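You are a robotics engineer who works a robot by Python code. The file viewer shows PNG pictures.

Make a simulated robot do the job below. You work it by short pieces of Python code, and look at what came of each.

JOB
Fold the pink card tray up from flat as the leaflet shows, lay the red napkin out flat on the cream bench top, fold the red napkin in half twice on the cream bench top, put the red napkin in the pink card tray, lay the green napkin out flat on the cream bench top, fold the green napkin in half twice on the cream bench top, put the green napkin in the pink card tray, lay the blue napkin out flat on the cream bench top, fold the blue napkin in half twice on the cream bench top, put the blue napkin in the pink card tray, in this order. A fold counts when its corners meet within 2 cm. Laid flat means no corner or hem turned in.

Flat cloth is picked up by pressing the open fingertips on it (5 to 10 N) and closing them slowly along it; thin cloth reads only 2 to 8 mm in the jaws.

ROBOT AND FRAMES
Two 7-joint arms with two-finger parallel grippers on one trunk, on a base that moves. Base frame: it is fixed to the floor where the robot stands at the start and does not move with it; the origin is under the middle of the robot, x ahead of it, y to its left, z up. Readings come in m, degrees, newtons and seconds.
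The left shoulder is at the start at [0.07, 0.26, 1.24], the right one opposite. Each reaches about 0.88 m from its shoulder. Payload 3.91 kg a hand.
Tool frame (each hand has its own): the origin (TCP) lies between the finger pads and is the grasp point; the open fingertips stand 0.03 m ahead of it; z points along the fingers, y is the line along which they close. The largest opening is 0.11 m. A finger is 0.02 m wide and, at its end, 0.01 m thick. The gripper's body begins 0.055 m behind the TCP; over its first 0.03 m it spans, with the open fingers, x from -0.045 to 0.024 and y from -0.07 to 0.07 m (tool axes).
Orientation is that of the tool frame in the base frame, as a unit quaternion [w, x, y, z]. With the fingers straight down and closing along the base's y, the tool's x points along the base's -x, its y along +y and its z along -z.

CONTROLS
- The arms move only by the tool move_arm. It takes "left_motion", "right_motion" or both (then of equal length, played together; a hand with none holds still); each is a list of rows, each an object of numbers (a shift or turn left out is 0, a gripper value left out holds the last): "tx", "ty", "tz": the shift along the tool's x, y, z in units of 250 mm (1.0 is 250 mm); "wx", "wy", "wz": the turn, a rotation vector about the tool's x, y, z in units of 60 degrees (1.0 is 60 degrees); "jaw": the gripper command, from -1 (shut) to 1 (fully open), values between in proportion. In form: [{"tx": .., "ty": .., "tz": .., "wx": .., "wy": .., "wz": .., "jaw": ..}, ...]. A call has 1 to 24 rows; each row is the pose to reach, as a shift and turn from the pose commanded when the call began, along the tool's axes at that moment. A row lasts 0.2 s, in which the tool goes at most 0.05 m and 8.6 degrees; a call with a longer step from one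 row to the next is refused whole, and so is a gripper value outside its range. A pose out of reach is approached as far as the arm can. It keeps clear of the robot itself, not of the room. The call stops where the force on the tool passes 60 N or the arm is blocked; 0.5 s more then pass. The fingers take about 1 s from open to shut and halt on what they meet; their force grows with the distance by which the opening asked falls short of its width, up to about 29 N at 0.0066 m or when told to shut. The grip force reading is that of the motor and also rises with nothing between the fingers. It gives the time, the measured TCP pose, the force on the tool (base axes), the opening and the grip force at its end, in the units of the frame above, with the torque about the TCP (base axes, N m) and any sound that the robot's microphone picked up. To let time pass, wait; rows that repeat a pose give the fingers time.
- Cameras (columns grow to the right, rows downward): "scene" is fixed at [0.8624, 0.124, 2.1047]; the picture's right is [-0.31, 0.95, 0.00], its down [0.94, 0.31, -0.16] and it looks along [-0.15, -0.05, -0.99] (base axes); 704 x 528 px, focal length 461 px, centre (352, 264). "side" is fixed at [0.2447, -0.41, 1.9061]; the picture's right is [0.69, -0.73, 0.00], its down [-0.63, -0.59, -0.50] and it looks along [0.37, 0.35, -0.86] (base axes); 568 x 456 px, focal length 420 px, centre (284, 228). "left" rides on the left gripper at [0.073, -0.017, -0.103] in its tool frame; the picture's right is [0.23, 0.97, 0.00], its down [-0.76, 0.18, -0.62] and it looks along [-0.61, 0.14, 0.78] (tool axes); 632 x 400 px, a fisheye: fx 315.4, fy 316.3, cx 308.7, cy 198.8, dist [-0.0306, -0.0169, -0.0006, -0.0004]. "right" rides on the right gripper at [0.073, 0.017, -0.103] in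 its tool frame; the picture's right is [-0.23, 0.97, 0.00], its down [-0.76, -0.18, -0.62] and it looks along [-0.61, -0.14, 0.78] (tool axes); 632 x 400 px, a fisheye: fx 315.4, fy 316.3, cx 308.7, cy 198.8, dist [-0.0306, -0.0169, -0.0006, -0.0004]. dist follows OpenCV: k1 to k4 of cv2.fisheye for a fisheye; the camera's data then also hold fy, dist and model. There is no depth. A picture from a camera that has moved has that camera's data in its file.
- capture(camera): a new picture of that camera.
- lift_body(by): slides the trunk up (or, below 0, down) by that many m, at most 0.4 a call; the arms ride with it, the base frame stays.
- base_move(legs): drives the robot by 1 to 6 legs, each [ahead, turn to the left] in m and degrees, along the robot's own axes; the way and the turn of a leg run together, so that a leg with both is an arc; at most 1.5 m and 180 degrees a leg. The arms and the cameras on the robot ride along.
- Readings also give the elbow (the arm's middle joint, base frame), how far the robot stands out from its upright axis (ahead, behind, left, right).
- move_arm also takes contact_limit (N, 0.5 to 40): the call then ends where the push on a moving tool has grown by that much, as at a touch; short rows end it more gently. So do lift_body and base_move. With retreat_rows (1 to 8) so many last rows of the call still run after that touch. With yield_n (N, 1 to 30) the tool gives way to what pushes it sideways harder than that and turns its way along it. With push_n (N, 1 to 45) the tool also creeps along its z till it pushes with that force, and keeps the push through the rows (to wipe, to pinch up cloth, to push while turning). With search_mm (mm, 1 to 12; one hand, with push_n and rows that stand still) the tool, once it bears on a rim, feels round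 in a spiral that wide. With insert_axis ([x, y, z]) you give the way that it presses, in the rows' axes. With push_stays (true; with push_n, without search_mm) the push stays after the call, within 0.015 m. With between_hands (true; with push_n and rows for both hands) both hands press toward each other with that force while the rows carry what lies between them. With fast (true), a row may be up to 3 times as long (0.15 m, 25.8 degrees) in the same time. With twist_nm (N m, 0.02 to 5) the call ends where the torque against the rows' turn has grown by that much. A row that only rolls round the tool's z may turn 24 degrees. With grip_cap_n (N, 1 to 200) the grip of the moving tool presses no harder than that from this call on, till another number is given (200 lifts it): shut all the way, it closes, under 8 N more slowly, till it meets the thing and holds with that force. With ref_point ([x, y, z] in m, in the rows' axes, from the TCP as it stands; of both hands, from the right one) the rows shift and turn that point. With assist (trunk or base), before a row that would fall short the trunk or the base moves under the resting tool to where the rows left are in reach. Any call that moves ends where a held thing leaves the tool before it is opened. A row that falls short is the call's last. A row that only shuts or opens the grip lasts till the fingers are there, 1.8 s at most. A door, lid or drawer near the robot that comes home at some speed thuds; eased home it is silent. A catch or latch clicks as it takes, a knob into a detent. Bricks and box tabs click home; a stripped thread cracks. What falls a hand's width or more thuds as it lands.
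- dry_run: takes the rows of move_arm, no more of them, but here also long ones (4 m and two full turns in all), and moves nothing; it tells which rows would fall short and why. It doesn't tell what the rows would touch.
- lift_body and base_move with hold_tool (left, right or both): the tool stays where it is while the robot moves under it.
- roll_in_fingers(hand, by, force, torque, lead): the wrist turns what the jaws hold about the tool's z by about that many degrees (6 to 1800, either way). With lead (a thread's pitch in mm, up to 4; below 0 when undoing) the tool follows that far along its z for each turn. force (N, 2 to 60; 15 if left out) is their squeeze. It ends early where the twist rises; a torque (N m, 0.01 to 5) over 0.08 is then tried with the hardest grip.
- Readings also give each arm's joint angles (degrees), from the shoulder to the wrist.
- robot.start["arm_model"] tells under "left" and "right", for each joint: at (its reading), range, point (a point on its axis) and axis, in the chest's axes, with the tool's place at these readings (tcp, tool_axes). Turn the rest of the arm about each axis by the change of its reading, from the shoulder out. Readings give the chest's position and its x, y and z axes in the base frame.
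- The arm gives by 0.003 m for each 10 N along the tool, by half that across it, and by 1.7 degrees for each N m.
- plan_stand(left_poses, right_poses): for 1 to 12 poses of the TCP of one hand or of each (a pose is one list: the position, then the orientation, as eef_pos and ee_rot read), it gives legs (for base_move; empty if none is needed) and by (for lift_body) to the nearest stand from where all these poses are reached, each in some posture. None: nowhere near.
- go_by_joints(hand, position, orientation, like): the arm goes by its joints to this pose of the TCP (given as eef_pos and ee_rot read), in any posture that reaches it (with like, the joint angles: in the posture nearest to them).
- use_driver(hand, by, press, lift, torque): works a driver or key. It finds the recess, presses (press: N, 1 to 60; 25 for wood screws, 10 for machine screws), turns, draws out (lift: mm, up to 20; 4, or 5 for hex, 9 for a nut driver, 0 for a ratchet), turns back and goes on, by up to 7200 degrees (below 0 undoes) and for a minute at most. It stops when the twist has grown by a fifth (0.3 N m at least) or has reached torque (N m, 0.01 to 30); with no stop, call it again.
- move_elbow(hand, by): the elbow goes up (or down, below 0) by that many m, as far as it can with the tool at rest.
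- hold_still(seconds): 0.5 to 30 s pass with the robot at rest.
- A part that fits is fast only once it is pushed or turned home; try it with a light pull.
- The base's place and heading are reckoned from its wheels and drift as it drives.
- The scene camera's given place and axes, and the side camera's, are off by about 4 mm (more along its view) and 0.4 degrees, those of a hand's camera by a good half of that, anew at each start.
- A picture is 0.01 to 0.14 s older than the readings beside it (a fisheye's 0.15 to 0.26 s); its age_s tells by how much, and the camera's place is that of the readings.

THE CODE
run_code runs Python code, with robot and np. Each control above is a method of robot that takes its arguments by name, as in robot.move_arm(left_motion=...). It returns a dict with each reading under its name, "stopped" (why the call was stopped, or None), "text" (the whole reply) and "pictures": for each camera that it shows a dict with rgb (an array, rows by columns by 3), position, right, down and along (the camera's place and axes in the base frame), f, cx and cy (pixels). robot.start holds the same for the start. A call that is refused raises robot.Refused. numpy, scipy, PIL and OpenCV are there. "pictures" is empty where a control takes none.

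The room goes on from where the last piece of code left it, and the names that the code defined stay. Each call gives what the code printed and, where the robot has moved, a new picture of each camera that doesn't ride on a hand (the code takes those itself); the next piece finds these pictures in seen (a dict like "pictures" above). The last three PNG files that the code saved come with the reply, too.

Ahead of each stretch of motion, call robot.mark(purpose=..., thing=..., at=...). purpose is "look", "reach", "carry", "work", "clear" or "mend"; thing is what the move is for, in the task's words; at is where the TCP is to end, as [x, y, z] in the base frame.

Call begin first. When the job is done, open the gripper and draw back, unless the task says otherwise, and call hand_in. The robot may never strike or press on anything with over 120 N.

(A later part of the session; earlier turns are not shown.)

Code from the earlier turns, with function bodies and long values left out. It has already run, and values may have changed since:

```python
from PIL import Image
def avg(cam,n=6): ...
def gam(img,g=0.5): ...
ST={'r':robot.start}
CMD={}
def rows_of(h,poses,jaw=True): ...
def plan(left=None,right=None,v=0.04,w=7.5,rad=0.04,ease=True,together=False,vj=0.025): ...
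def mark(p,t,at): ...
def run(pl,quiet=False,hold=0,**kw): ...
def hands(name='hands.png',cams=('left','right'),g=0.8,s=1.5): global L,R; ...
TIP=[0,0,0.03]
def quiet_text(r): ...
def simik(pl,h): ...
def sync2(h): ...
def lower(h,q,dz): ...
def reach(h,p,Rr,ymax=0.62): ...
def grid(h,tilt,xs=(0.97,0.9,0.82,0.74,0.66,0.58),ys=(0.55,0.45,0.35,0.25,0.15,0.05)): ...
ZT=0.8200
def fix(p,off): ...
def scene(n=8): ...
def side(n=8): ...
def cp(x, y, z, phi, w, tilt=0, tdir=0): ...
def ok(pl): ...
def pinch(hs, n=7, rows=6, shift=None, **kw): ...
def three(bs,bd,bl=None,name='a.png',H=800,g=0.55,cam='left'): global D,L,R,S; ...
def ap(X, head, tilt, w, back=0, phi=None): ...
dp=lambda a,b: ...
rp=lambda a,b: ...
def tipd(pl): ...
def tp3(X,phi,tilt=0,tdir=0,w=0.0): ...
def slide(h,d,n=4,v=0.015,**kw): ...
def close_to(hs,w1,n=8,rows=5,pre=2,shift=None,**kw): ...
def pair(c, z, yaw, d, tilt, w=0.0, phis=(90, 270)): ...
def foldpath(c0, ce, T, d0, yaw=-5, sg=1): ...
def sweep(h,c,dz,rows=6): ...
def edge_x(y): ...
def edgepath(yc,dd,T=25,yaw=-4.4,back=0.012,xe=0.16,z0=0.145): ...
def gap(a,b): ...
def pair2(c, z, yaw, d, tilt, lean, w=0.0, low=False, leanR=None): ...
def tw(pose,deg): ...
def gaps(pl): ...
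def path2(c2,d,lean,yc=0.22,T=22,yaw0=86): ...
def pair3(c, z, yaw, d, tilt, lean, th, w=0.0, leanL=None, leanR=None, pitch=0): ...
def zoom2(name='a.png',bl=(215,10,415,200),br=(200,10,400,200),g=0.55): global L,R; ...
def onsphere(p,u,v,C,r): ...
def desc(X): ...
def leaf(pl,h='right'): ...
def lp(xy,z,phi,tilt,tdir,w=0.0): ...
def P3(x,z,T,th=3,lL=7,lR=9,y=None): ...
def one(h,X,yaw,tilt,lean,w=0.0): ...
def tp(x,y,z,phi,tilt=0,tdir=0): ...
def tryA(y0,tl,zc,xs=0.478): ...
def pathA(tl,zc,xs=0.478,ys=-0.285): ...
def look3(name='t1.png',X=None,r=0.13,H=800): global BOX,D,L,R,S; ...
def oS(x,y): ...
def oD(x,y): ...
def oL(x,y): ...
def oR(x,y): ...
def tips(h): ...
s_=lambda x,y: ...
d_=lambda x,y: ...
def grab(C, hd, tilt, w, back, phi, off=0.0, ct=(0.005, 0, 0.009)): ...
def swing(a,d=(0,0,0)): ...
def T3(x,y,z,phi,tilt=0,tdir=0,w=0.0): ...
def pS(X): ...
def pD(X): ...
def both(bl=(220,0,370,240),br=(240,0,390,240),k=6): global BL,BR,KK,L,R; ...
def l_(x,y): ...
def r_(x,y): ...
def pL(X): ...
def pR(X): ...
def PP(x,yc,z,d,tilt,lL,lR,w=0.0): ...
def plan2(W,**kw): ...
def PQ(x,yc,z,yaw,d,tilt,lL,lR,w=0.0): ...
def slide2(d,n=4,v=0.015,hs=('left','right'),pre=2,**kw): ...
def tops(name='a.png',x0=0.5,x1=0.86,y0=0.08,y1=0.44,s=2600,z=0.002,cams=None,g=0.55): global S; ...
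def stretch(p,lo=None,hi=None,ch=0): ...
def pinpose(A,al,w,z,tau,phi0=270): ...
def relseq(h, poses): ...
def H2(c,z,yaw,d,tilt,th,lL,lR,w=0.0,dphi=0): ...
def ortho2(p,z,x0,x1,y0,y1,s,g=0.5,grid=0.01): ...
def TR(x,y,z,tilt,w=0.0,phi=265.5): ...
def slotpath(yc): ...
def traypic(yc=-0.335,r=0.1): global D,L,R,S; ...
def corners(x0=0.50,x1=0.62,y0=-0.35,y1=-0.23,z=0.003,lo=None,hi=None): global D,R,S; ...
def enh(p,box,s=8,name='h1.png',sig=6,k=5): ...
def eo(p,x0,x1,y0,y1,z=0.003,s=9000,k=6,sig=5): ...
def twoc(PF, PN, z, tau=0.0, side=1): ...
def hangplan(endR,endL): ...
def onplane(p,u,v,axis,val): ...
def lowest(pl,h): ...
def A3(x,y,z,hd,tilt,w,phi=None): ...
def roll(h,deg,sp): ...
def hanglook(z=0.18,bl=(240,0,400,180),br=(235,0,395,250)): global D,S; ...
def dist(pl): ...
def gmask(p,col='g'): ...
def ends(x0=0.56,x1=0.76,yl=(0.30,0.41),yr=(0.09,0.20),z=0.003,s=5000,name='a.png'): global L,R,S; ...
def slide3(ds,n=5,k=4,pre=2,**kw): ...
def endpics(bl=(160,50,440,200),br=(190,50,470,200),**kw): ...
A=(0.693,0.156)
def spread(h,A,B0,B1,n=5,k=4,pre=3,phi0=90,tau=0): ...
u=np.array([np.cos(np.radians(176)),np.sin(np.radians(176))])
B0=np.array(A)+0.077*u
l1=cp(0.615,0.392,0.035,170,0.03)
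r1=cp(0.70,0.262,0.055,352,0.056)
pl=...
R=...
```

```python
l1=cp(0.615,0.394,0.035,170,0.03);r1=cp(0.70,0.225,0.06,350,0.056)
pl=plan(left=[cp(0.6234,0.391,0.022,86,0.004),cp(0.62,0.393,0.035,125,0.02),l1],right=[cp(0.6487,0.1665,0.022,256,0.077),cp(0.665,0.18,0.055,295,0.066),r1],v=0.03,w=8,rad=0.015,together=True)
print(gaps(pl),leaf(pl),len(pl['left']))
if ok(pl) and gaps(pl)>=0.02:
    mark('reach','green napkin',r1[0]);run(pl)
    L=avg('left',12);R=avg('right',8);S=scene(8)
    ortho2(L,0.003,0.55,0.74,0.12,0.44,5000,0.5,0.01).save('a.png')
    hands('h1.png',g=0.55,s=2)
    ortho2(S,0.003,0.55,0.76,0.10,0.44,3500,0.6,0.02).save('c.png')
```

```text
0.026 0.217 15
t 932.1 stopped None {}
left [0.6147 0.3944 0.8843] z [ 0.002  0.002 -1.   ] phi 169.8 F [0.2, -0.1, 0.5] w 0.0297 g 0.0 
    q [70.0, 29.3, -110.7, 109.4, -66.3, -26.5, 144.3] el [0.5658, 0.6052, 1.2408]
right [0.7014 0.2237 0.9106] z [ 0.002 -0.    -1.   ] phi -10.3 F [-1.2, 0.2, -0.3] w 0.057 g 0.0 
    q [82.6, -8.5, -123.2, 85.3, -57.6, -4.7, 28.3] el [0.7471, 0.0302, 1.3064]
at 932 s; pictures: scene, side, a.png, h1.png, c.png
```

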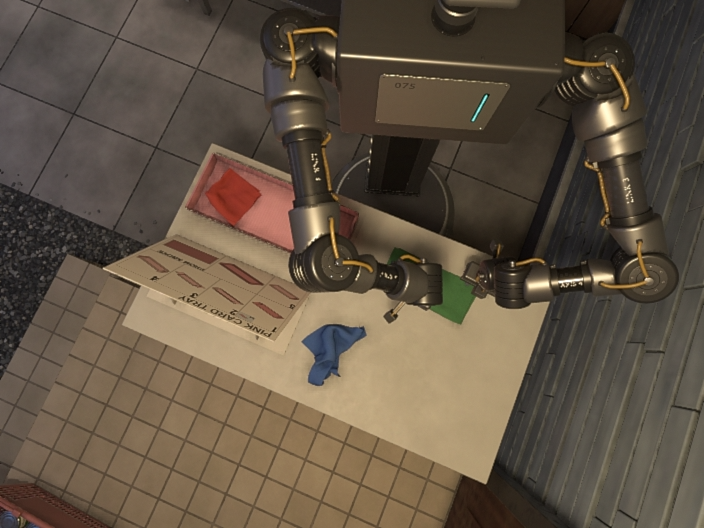

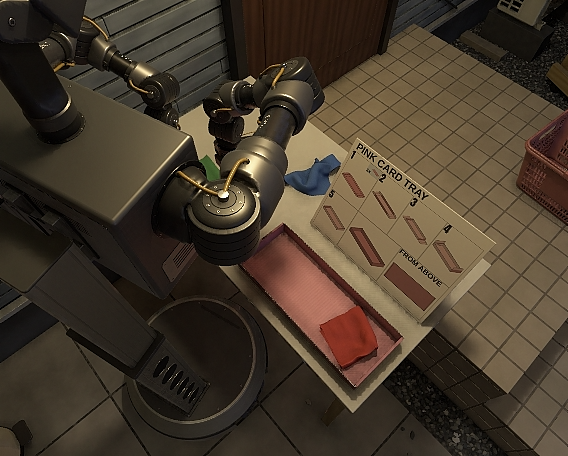

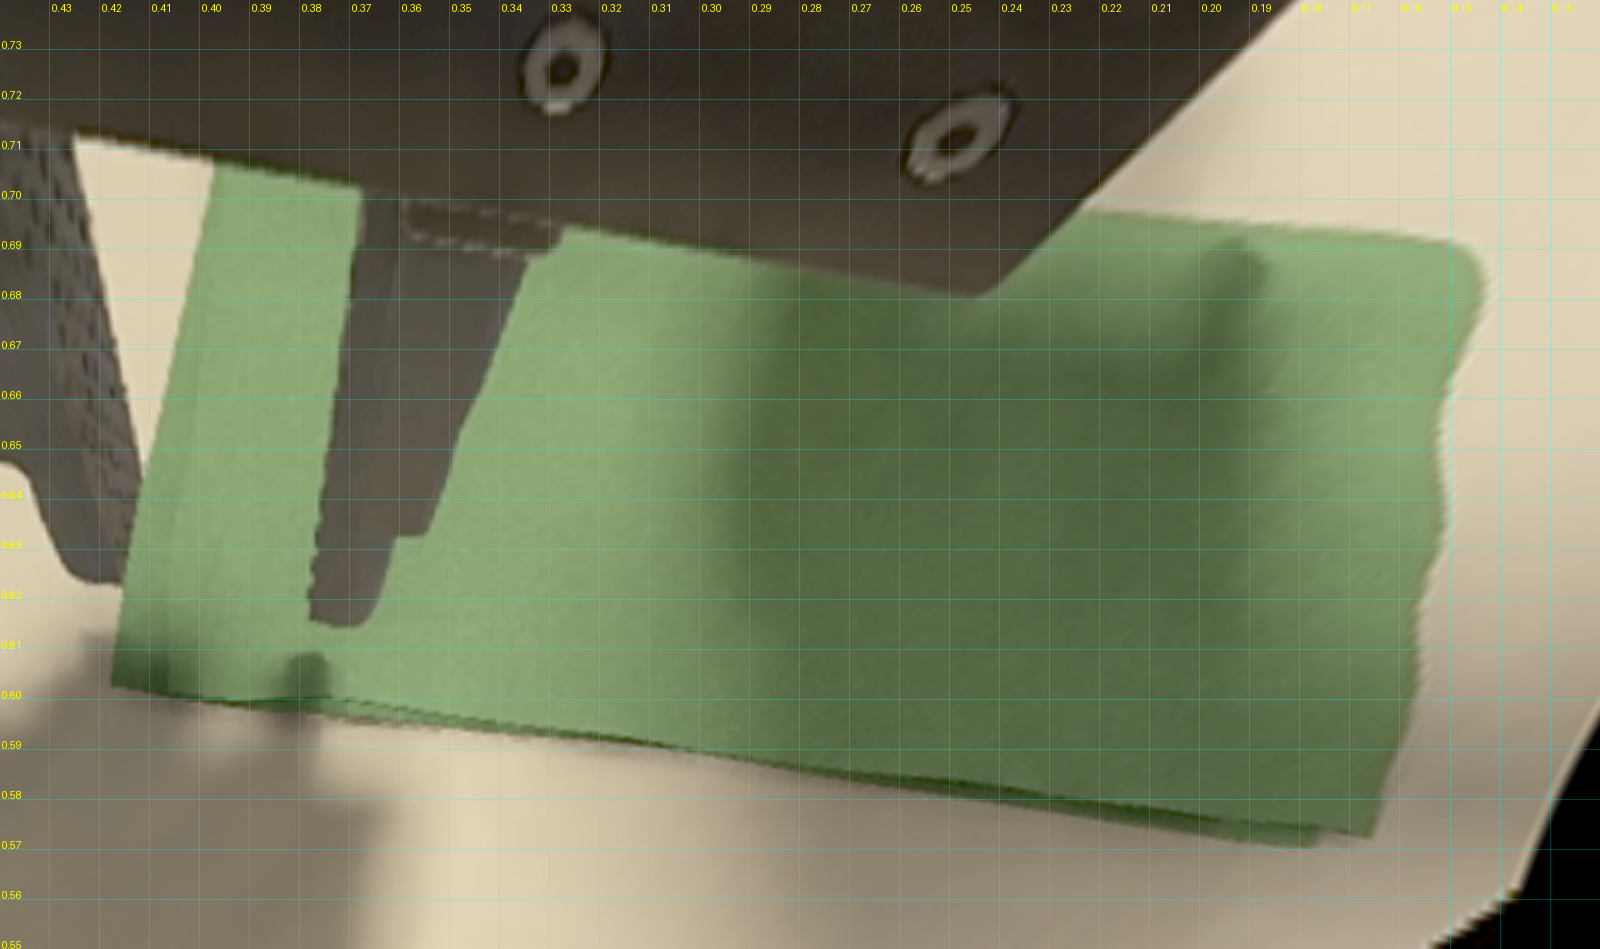

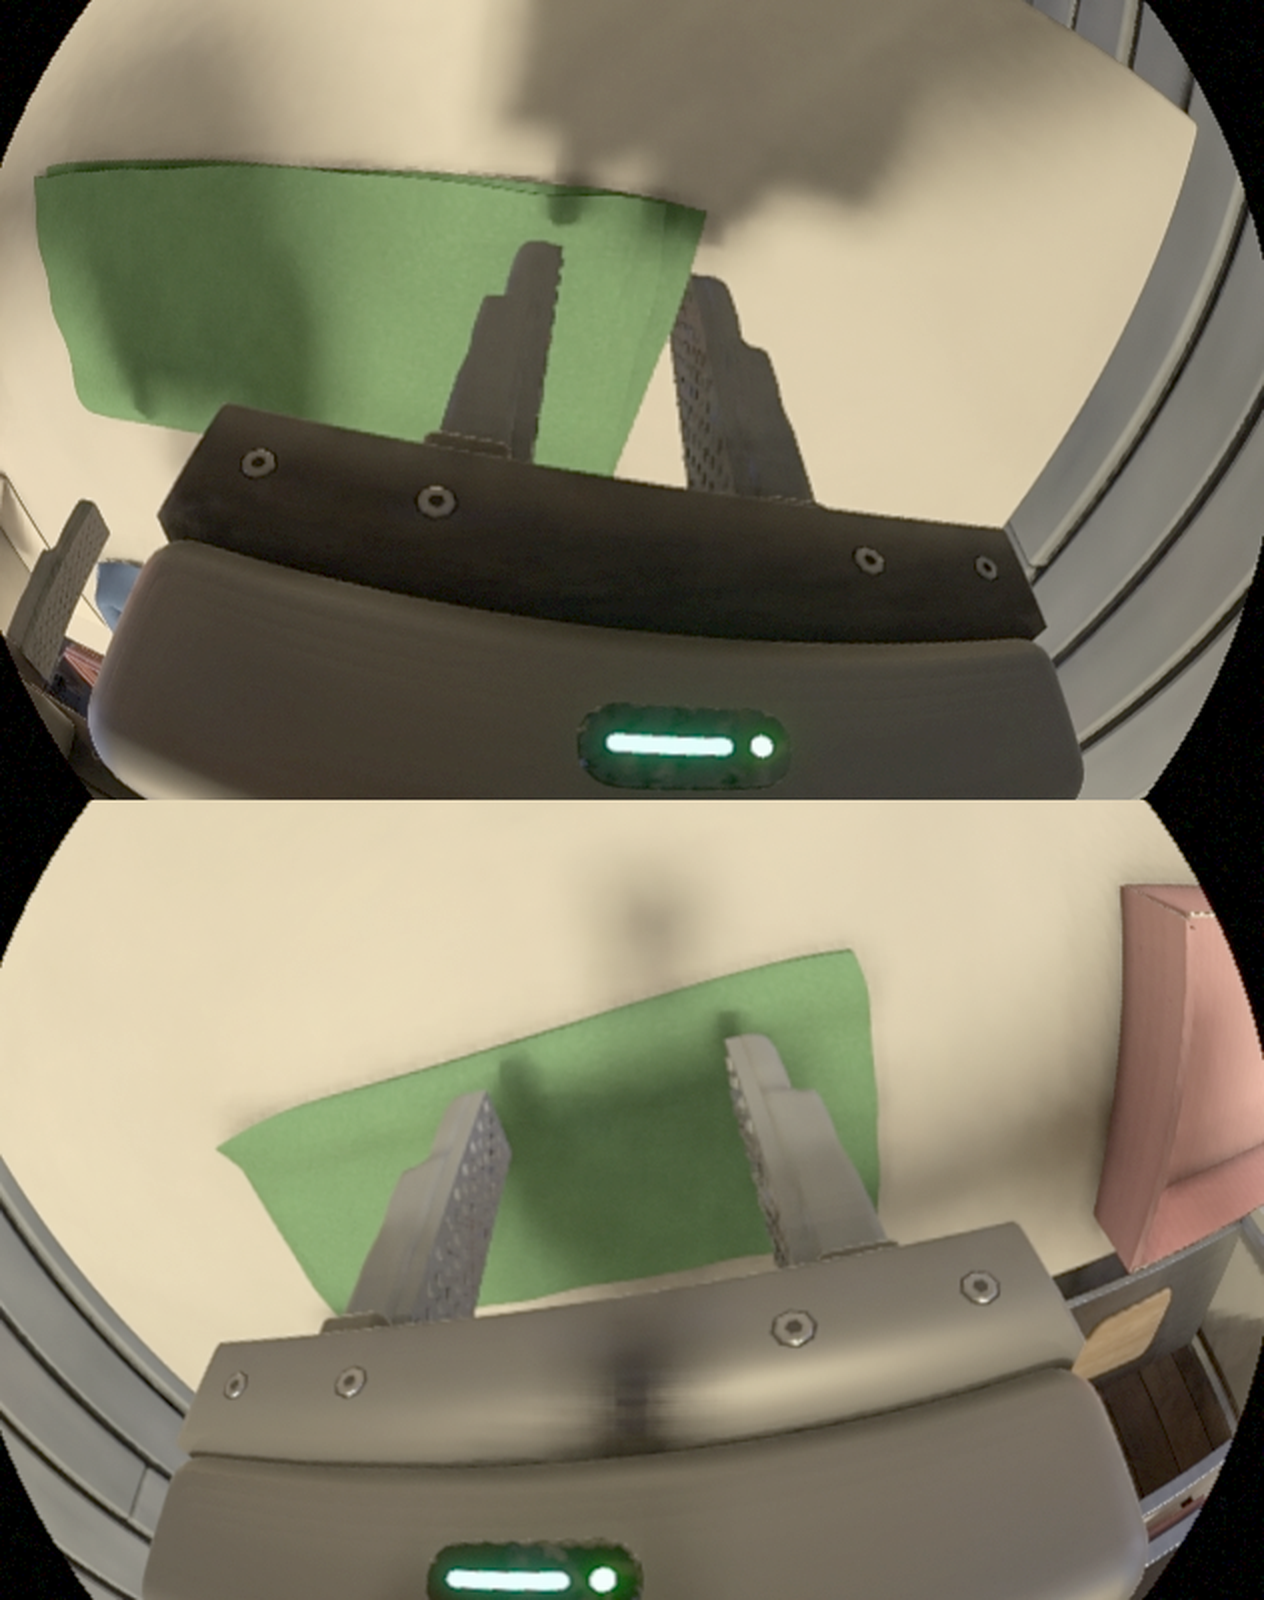

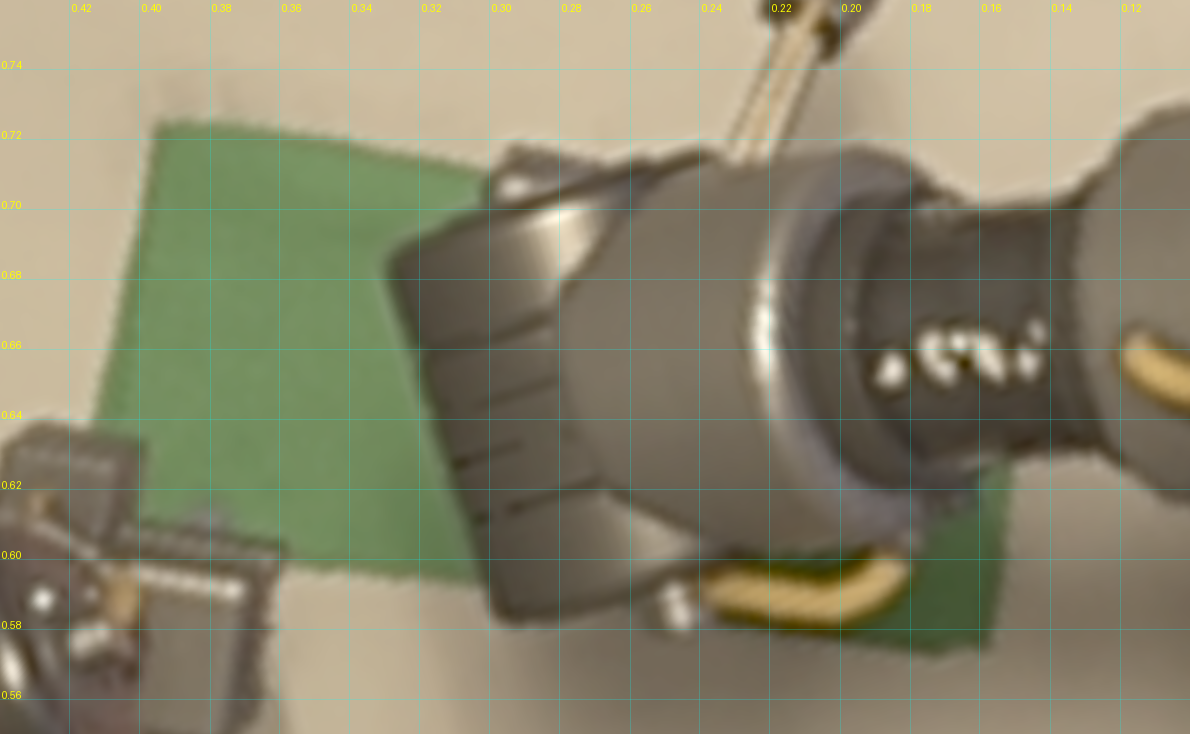

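```python
A=(0.617,0.4195)
l1=pinpose(A,261.5,0.028,0.006,1.3,phi0=-90)
pl=plan(left=[l1],v=0.015)
if ok(pl):
    mark('mend','green napkin',l1[0]);run(pl,quiet=True)
    print(tips('left'),l1[0]+l1[1].apply(TIP),ST['r']['left_elbow'])
    L=avg('left',12)
    ortho2(L,0.002,0.585,0.66,0.36,0.44,12000,0.45,0.005).save('a.png')
```

```text
[0.6132 0.3988 0.8249] [0.6138 0.3982 0.8265] [0.5521, 0.6114, 1.2224]
at 933 s; pictures: scene, side, a.png
```

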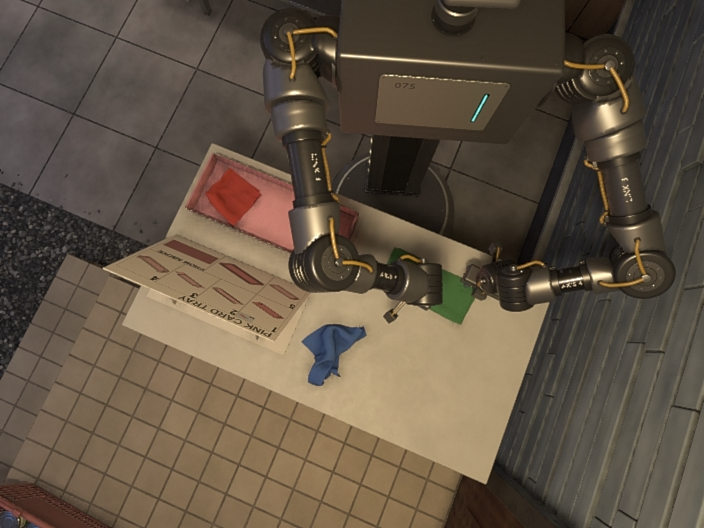

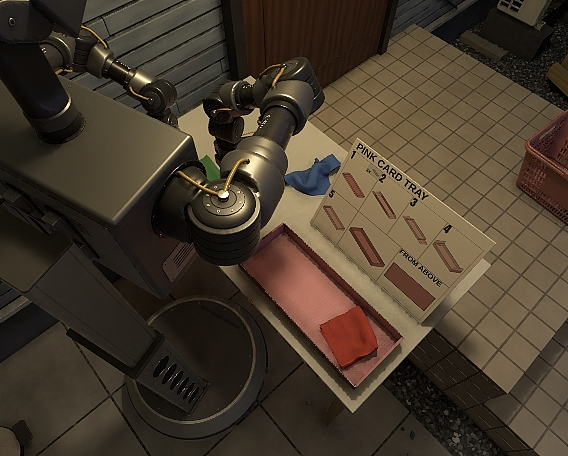

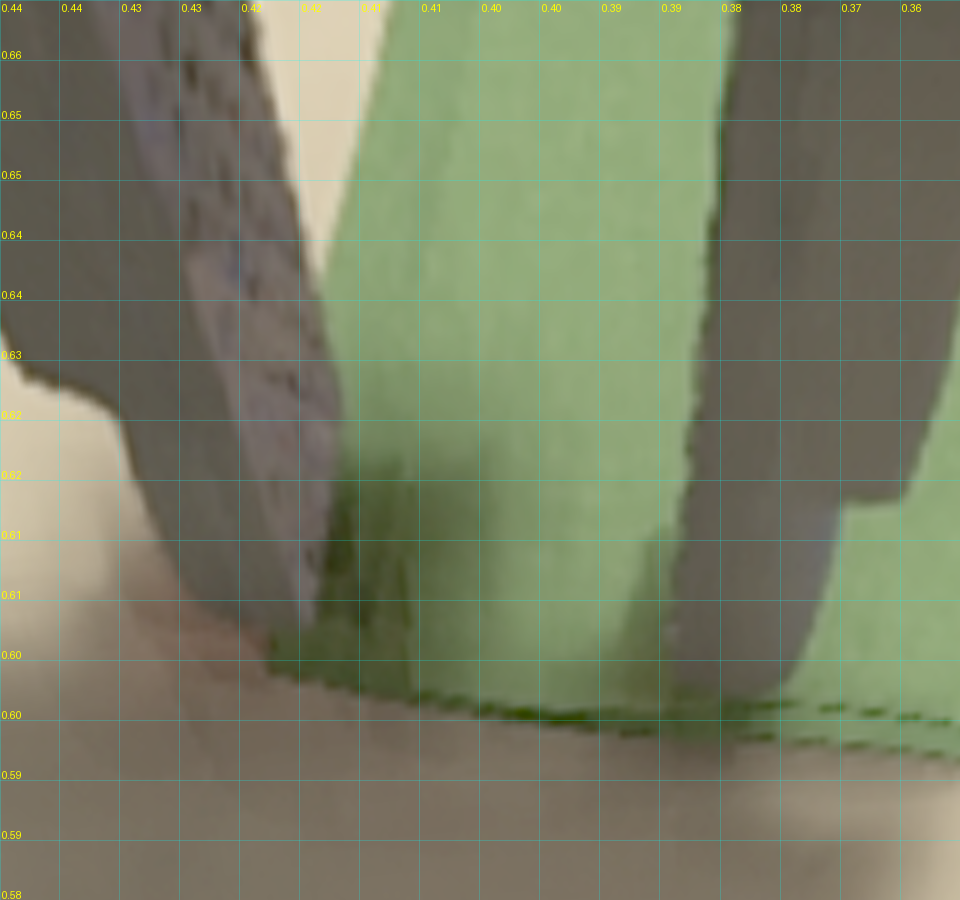

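```python
A=np.array([0.6155,0.4215])
run(plan(left=[pinpose(A,261.5,0.028,0.003,1.3,phi0=-90)],v=0.01),quiet=True)
u=np.array([np.cos(np.radians(261.5)),np.sin(np.radians(261.5))])
spread('left',A,A+0.043*u,A+0.0325*u,n=6,k=3,pre=4,phi0=-90,tau=1.3)
print(tips('left'),ST['r']['left_contact_force'],ST['r']['left_wrist_torque'],ST['r']['left_width'],ST['r']['left_elbow'])
L=avg('left',12)
ortho2(L,0.002,0.585,0.66,0.36,0.44,12000,0.45,0.005).save('a.png')
ortho2(L,0.003,0.55,0.72,0.12,0.44,5000,0.5,0.01).save('b.png')
```

```text
[0.6134 0.4055 0.8212] [-0.5, 0.4, 5.0] [-0.05, -0.03, -0.01] 0.0197 [0.5474, 0.6136, 1.2214]
at 937 s; pictures: scene, side, a.png, b.png
```

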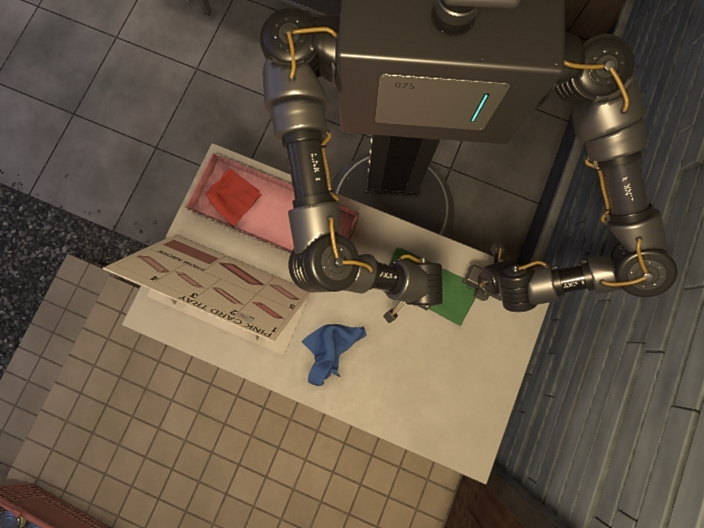

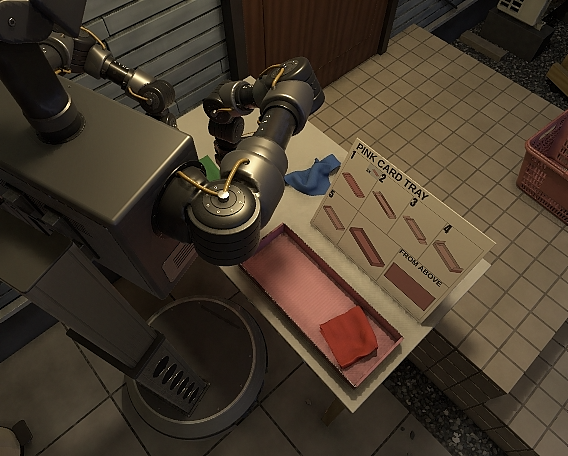

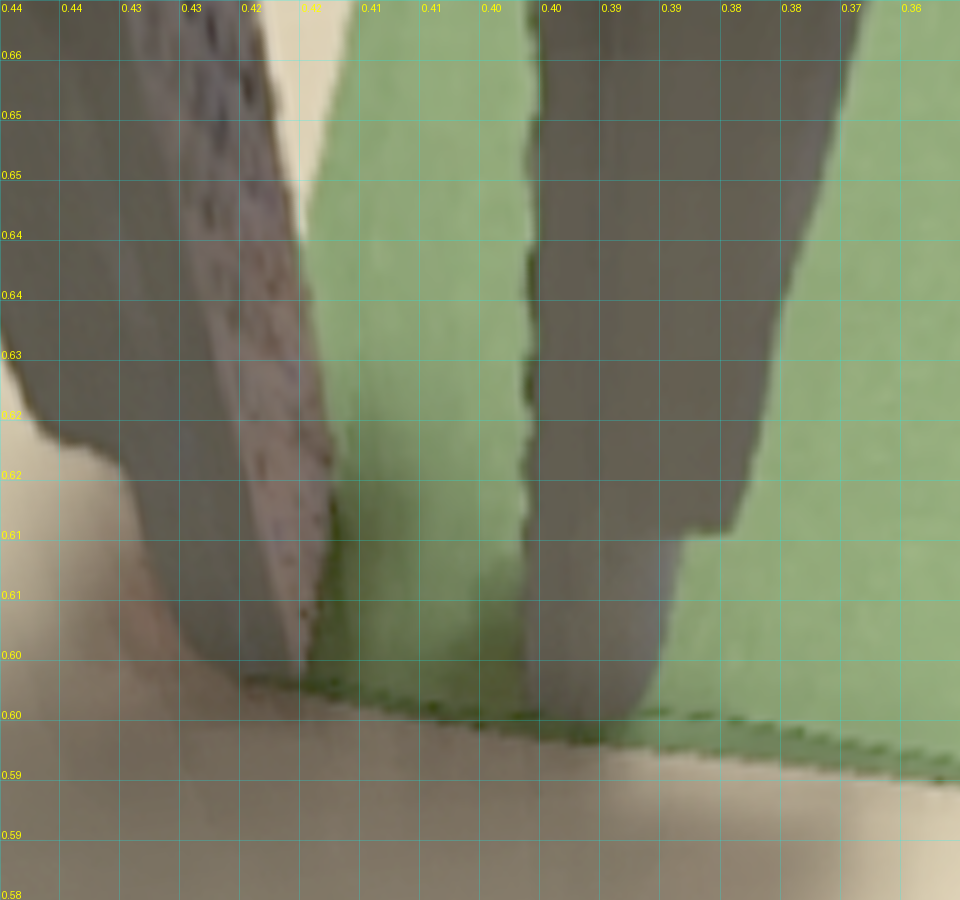

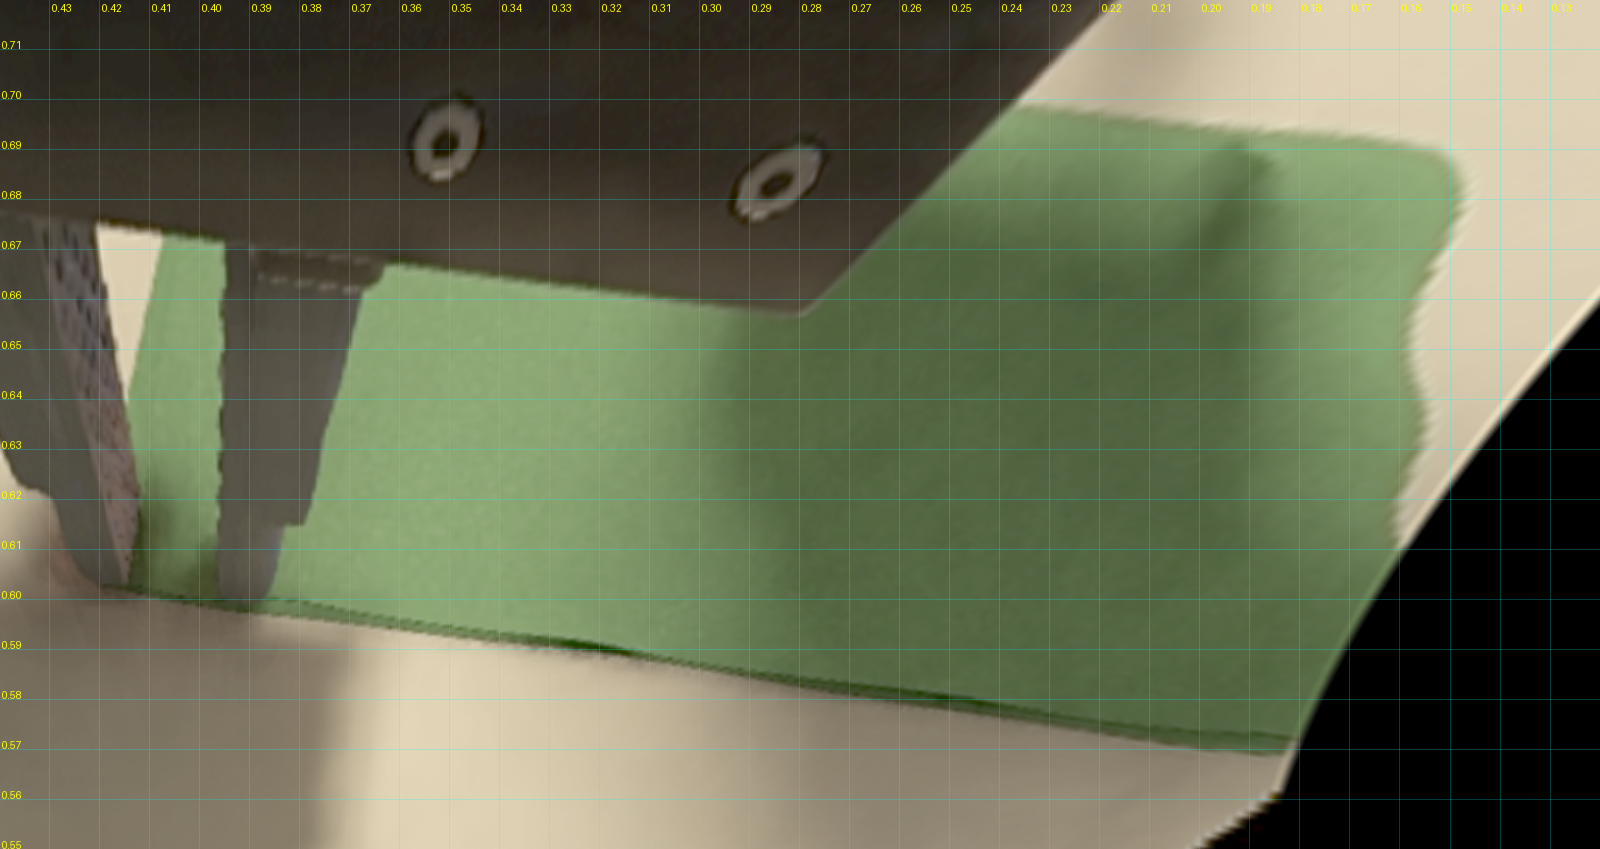

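```python
sync2('left')
for lx,ly,ph in ((0.585,0.395,153),(0.59,0.39,153),(0.60,0.39,153)):
    l1=cp(lx,ly,0.11,ph,0.05);r1=cp(0.697,0.268,0.022,352,0.056)
    pl=plan(left=[cp(0.6134,0.404,0.022,171,0.02),cp(0.605,0.40,0.07,162,0.035),l1],right=[cp(0.701,0.228,0.058,350,0.056),cp(0.699,0.25,0.045,351,0.056),r1],v=0.025,w=8,rad=0.015,together=True)
    print(gaps(pl),leaf(pl),simik(pl,'left')[0].max())
    if ok(pl) and gaps(pl)>=0.02:
        mark('reach','green napkin',r1[0]);run(pl);break
L=avg('left',10);R=avg('right',10);S=scene(8)
ims=[ortho2(p,0.003,0.55,0.74,0.12,0.44,4200,0.5,0.01) for p in (L,R)]
im=Image.new('RGB',(ims[0].width,ims[0].height*2));im.paste(ims[0],(0,0));im.paste(ims[1],(0,ims[0].height));im.save('a.png')
ortho2(S,0.003,0.55,0.76,0.10,0.44,3500,0.6,0.02).save('c.png');print(tips('right'))
```

```text
0.03 0.276 0.62
t 938.8 stopped None {}
left [0.5833 0.3949 0.9594] z [-0.005 -0.005 -1.   ] phi 153.4 F [-0.3, -0.3, -0.4] w 0.0531 g 0.1 
    q [80.6, 30.7, -113.6, 126.0, -70.9, -22.6, 143.1] el [0.5755, 0.6177, 1.3047]
right [0.6987 0.2669 0.8738] z [ 0.002 -0.    -1.   ] phi -8.1 F [0.5, 0.7, -0.7] w 0.057 g 0.1 
    q [73.6, -14.0, -119.0, 68.5, -61.5, -6.3, 16.7] el [0.7168, 0.062, 1.2513]
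[0.6988 0.2669 0.8438]
at 939 s; pictures: scene, side, a.png, c.png
```

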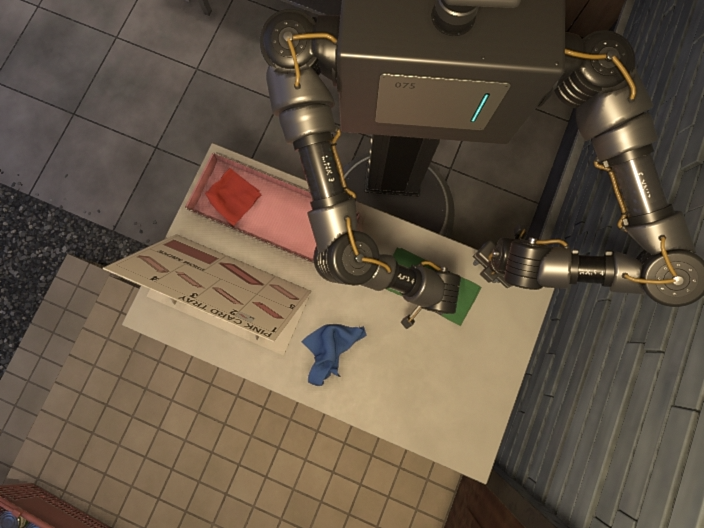

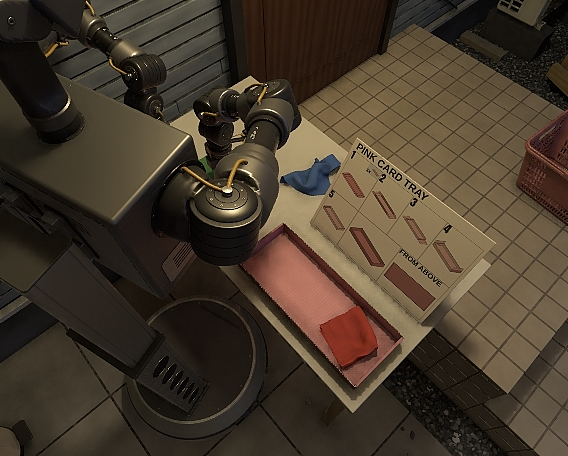

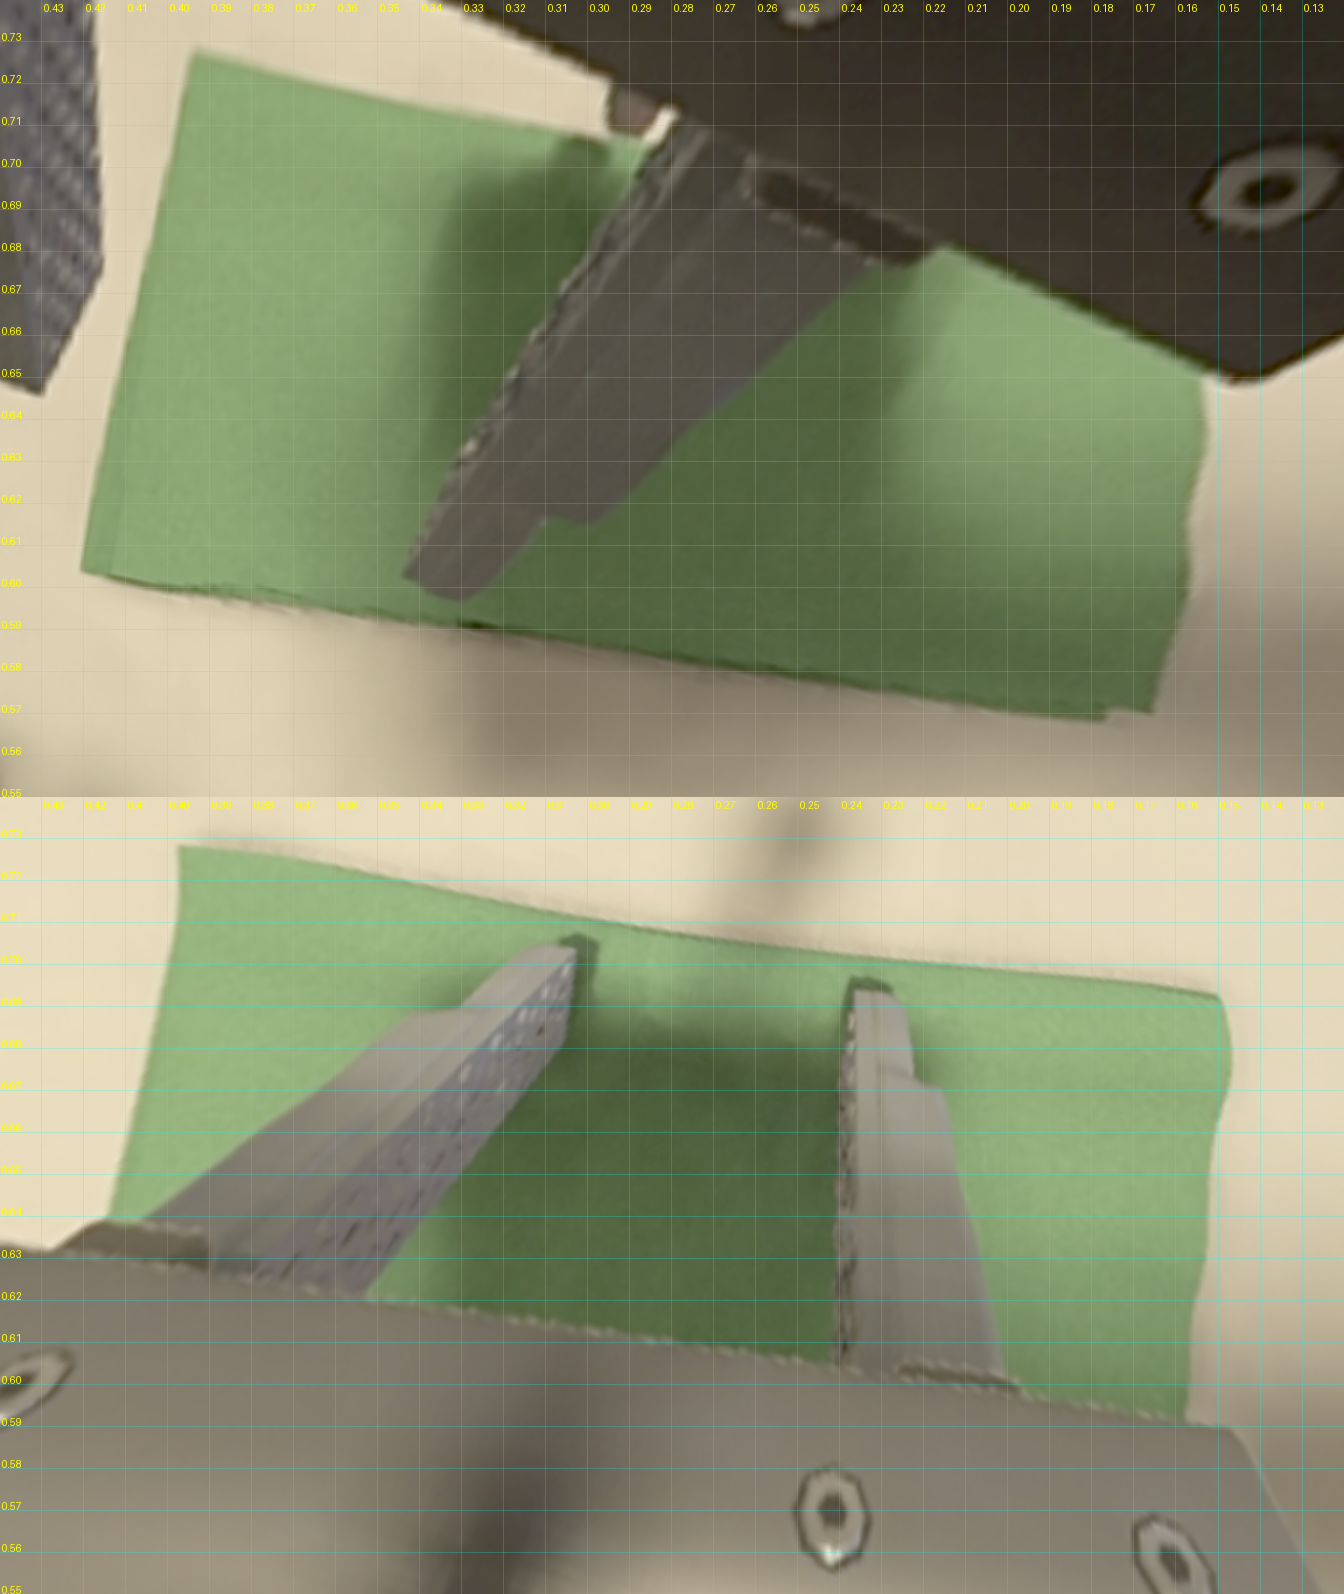

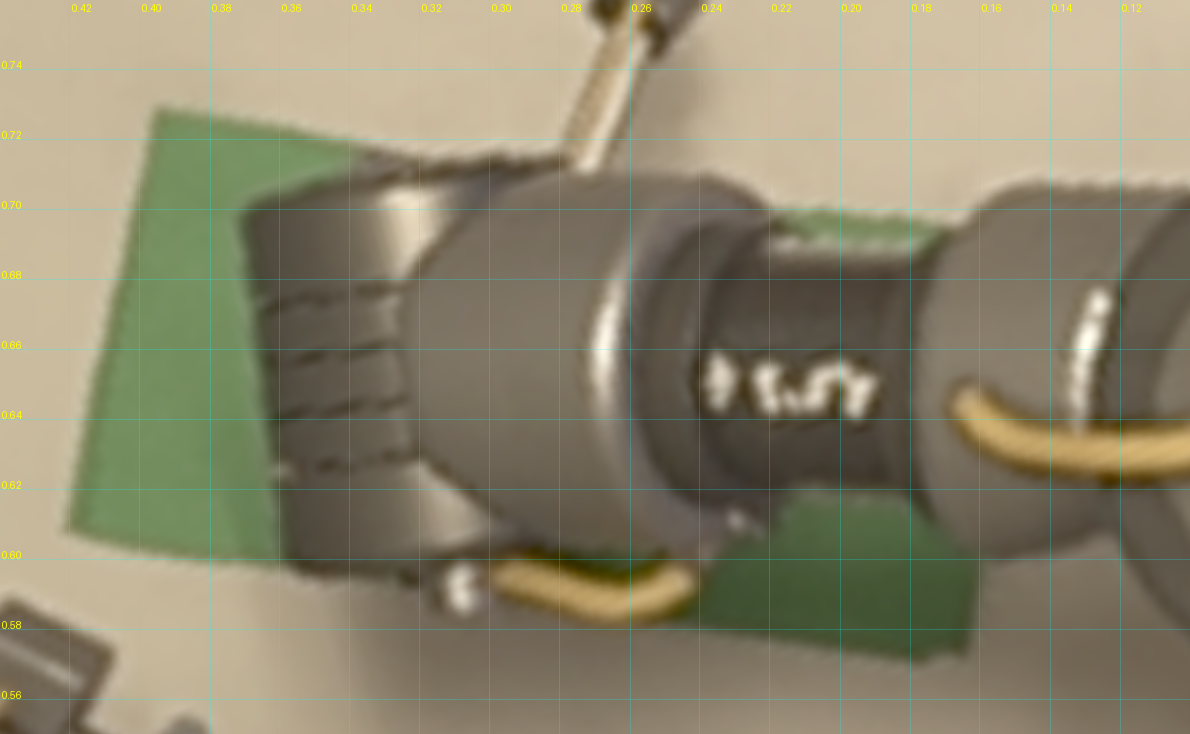

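```python
mark('work','fold the green napkin in half again',cp(0.696,0.272,0.06,351.5,0)[0])
run(plan(right=[cp(0.696,0.2722,0.005,351.5,0.056)],v=0.012),quiet=True);print(tips('right'))
pinch('right',8,7);print(ST['r']['right_width'],ST['r']['right_finger_force'],tips('right'))
L=avg('left',8);R=avg('right',8)
ims=[ortho2(p,0.003,0.55,0.74,0.12,0.44,4200,0.5,0.01) for p in (L,R)]
im=Image.new('RGB',(ims[0].width,ims[0].height*2));im.paste(ims[0],(0,0));im.paste(ims[1],(0,ims[0].height));im.save('a.png')
Image.fromarray(gam(R['rgb'],0.5)).crop((100,40,530,260)).resize((1720,880),Image.LANCZOS).save('h1.png')
```

```text
[0.6982 0.2704 0.8252]
0.0057 4.2 [0.698  0.2707 0.8205]
at 948 s; pictures: scene, side, a.png, h1.png
```

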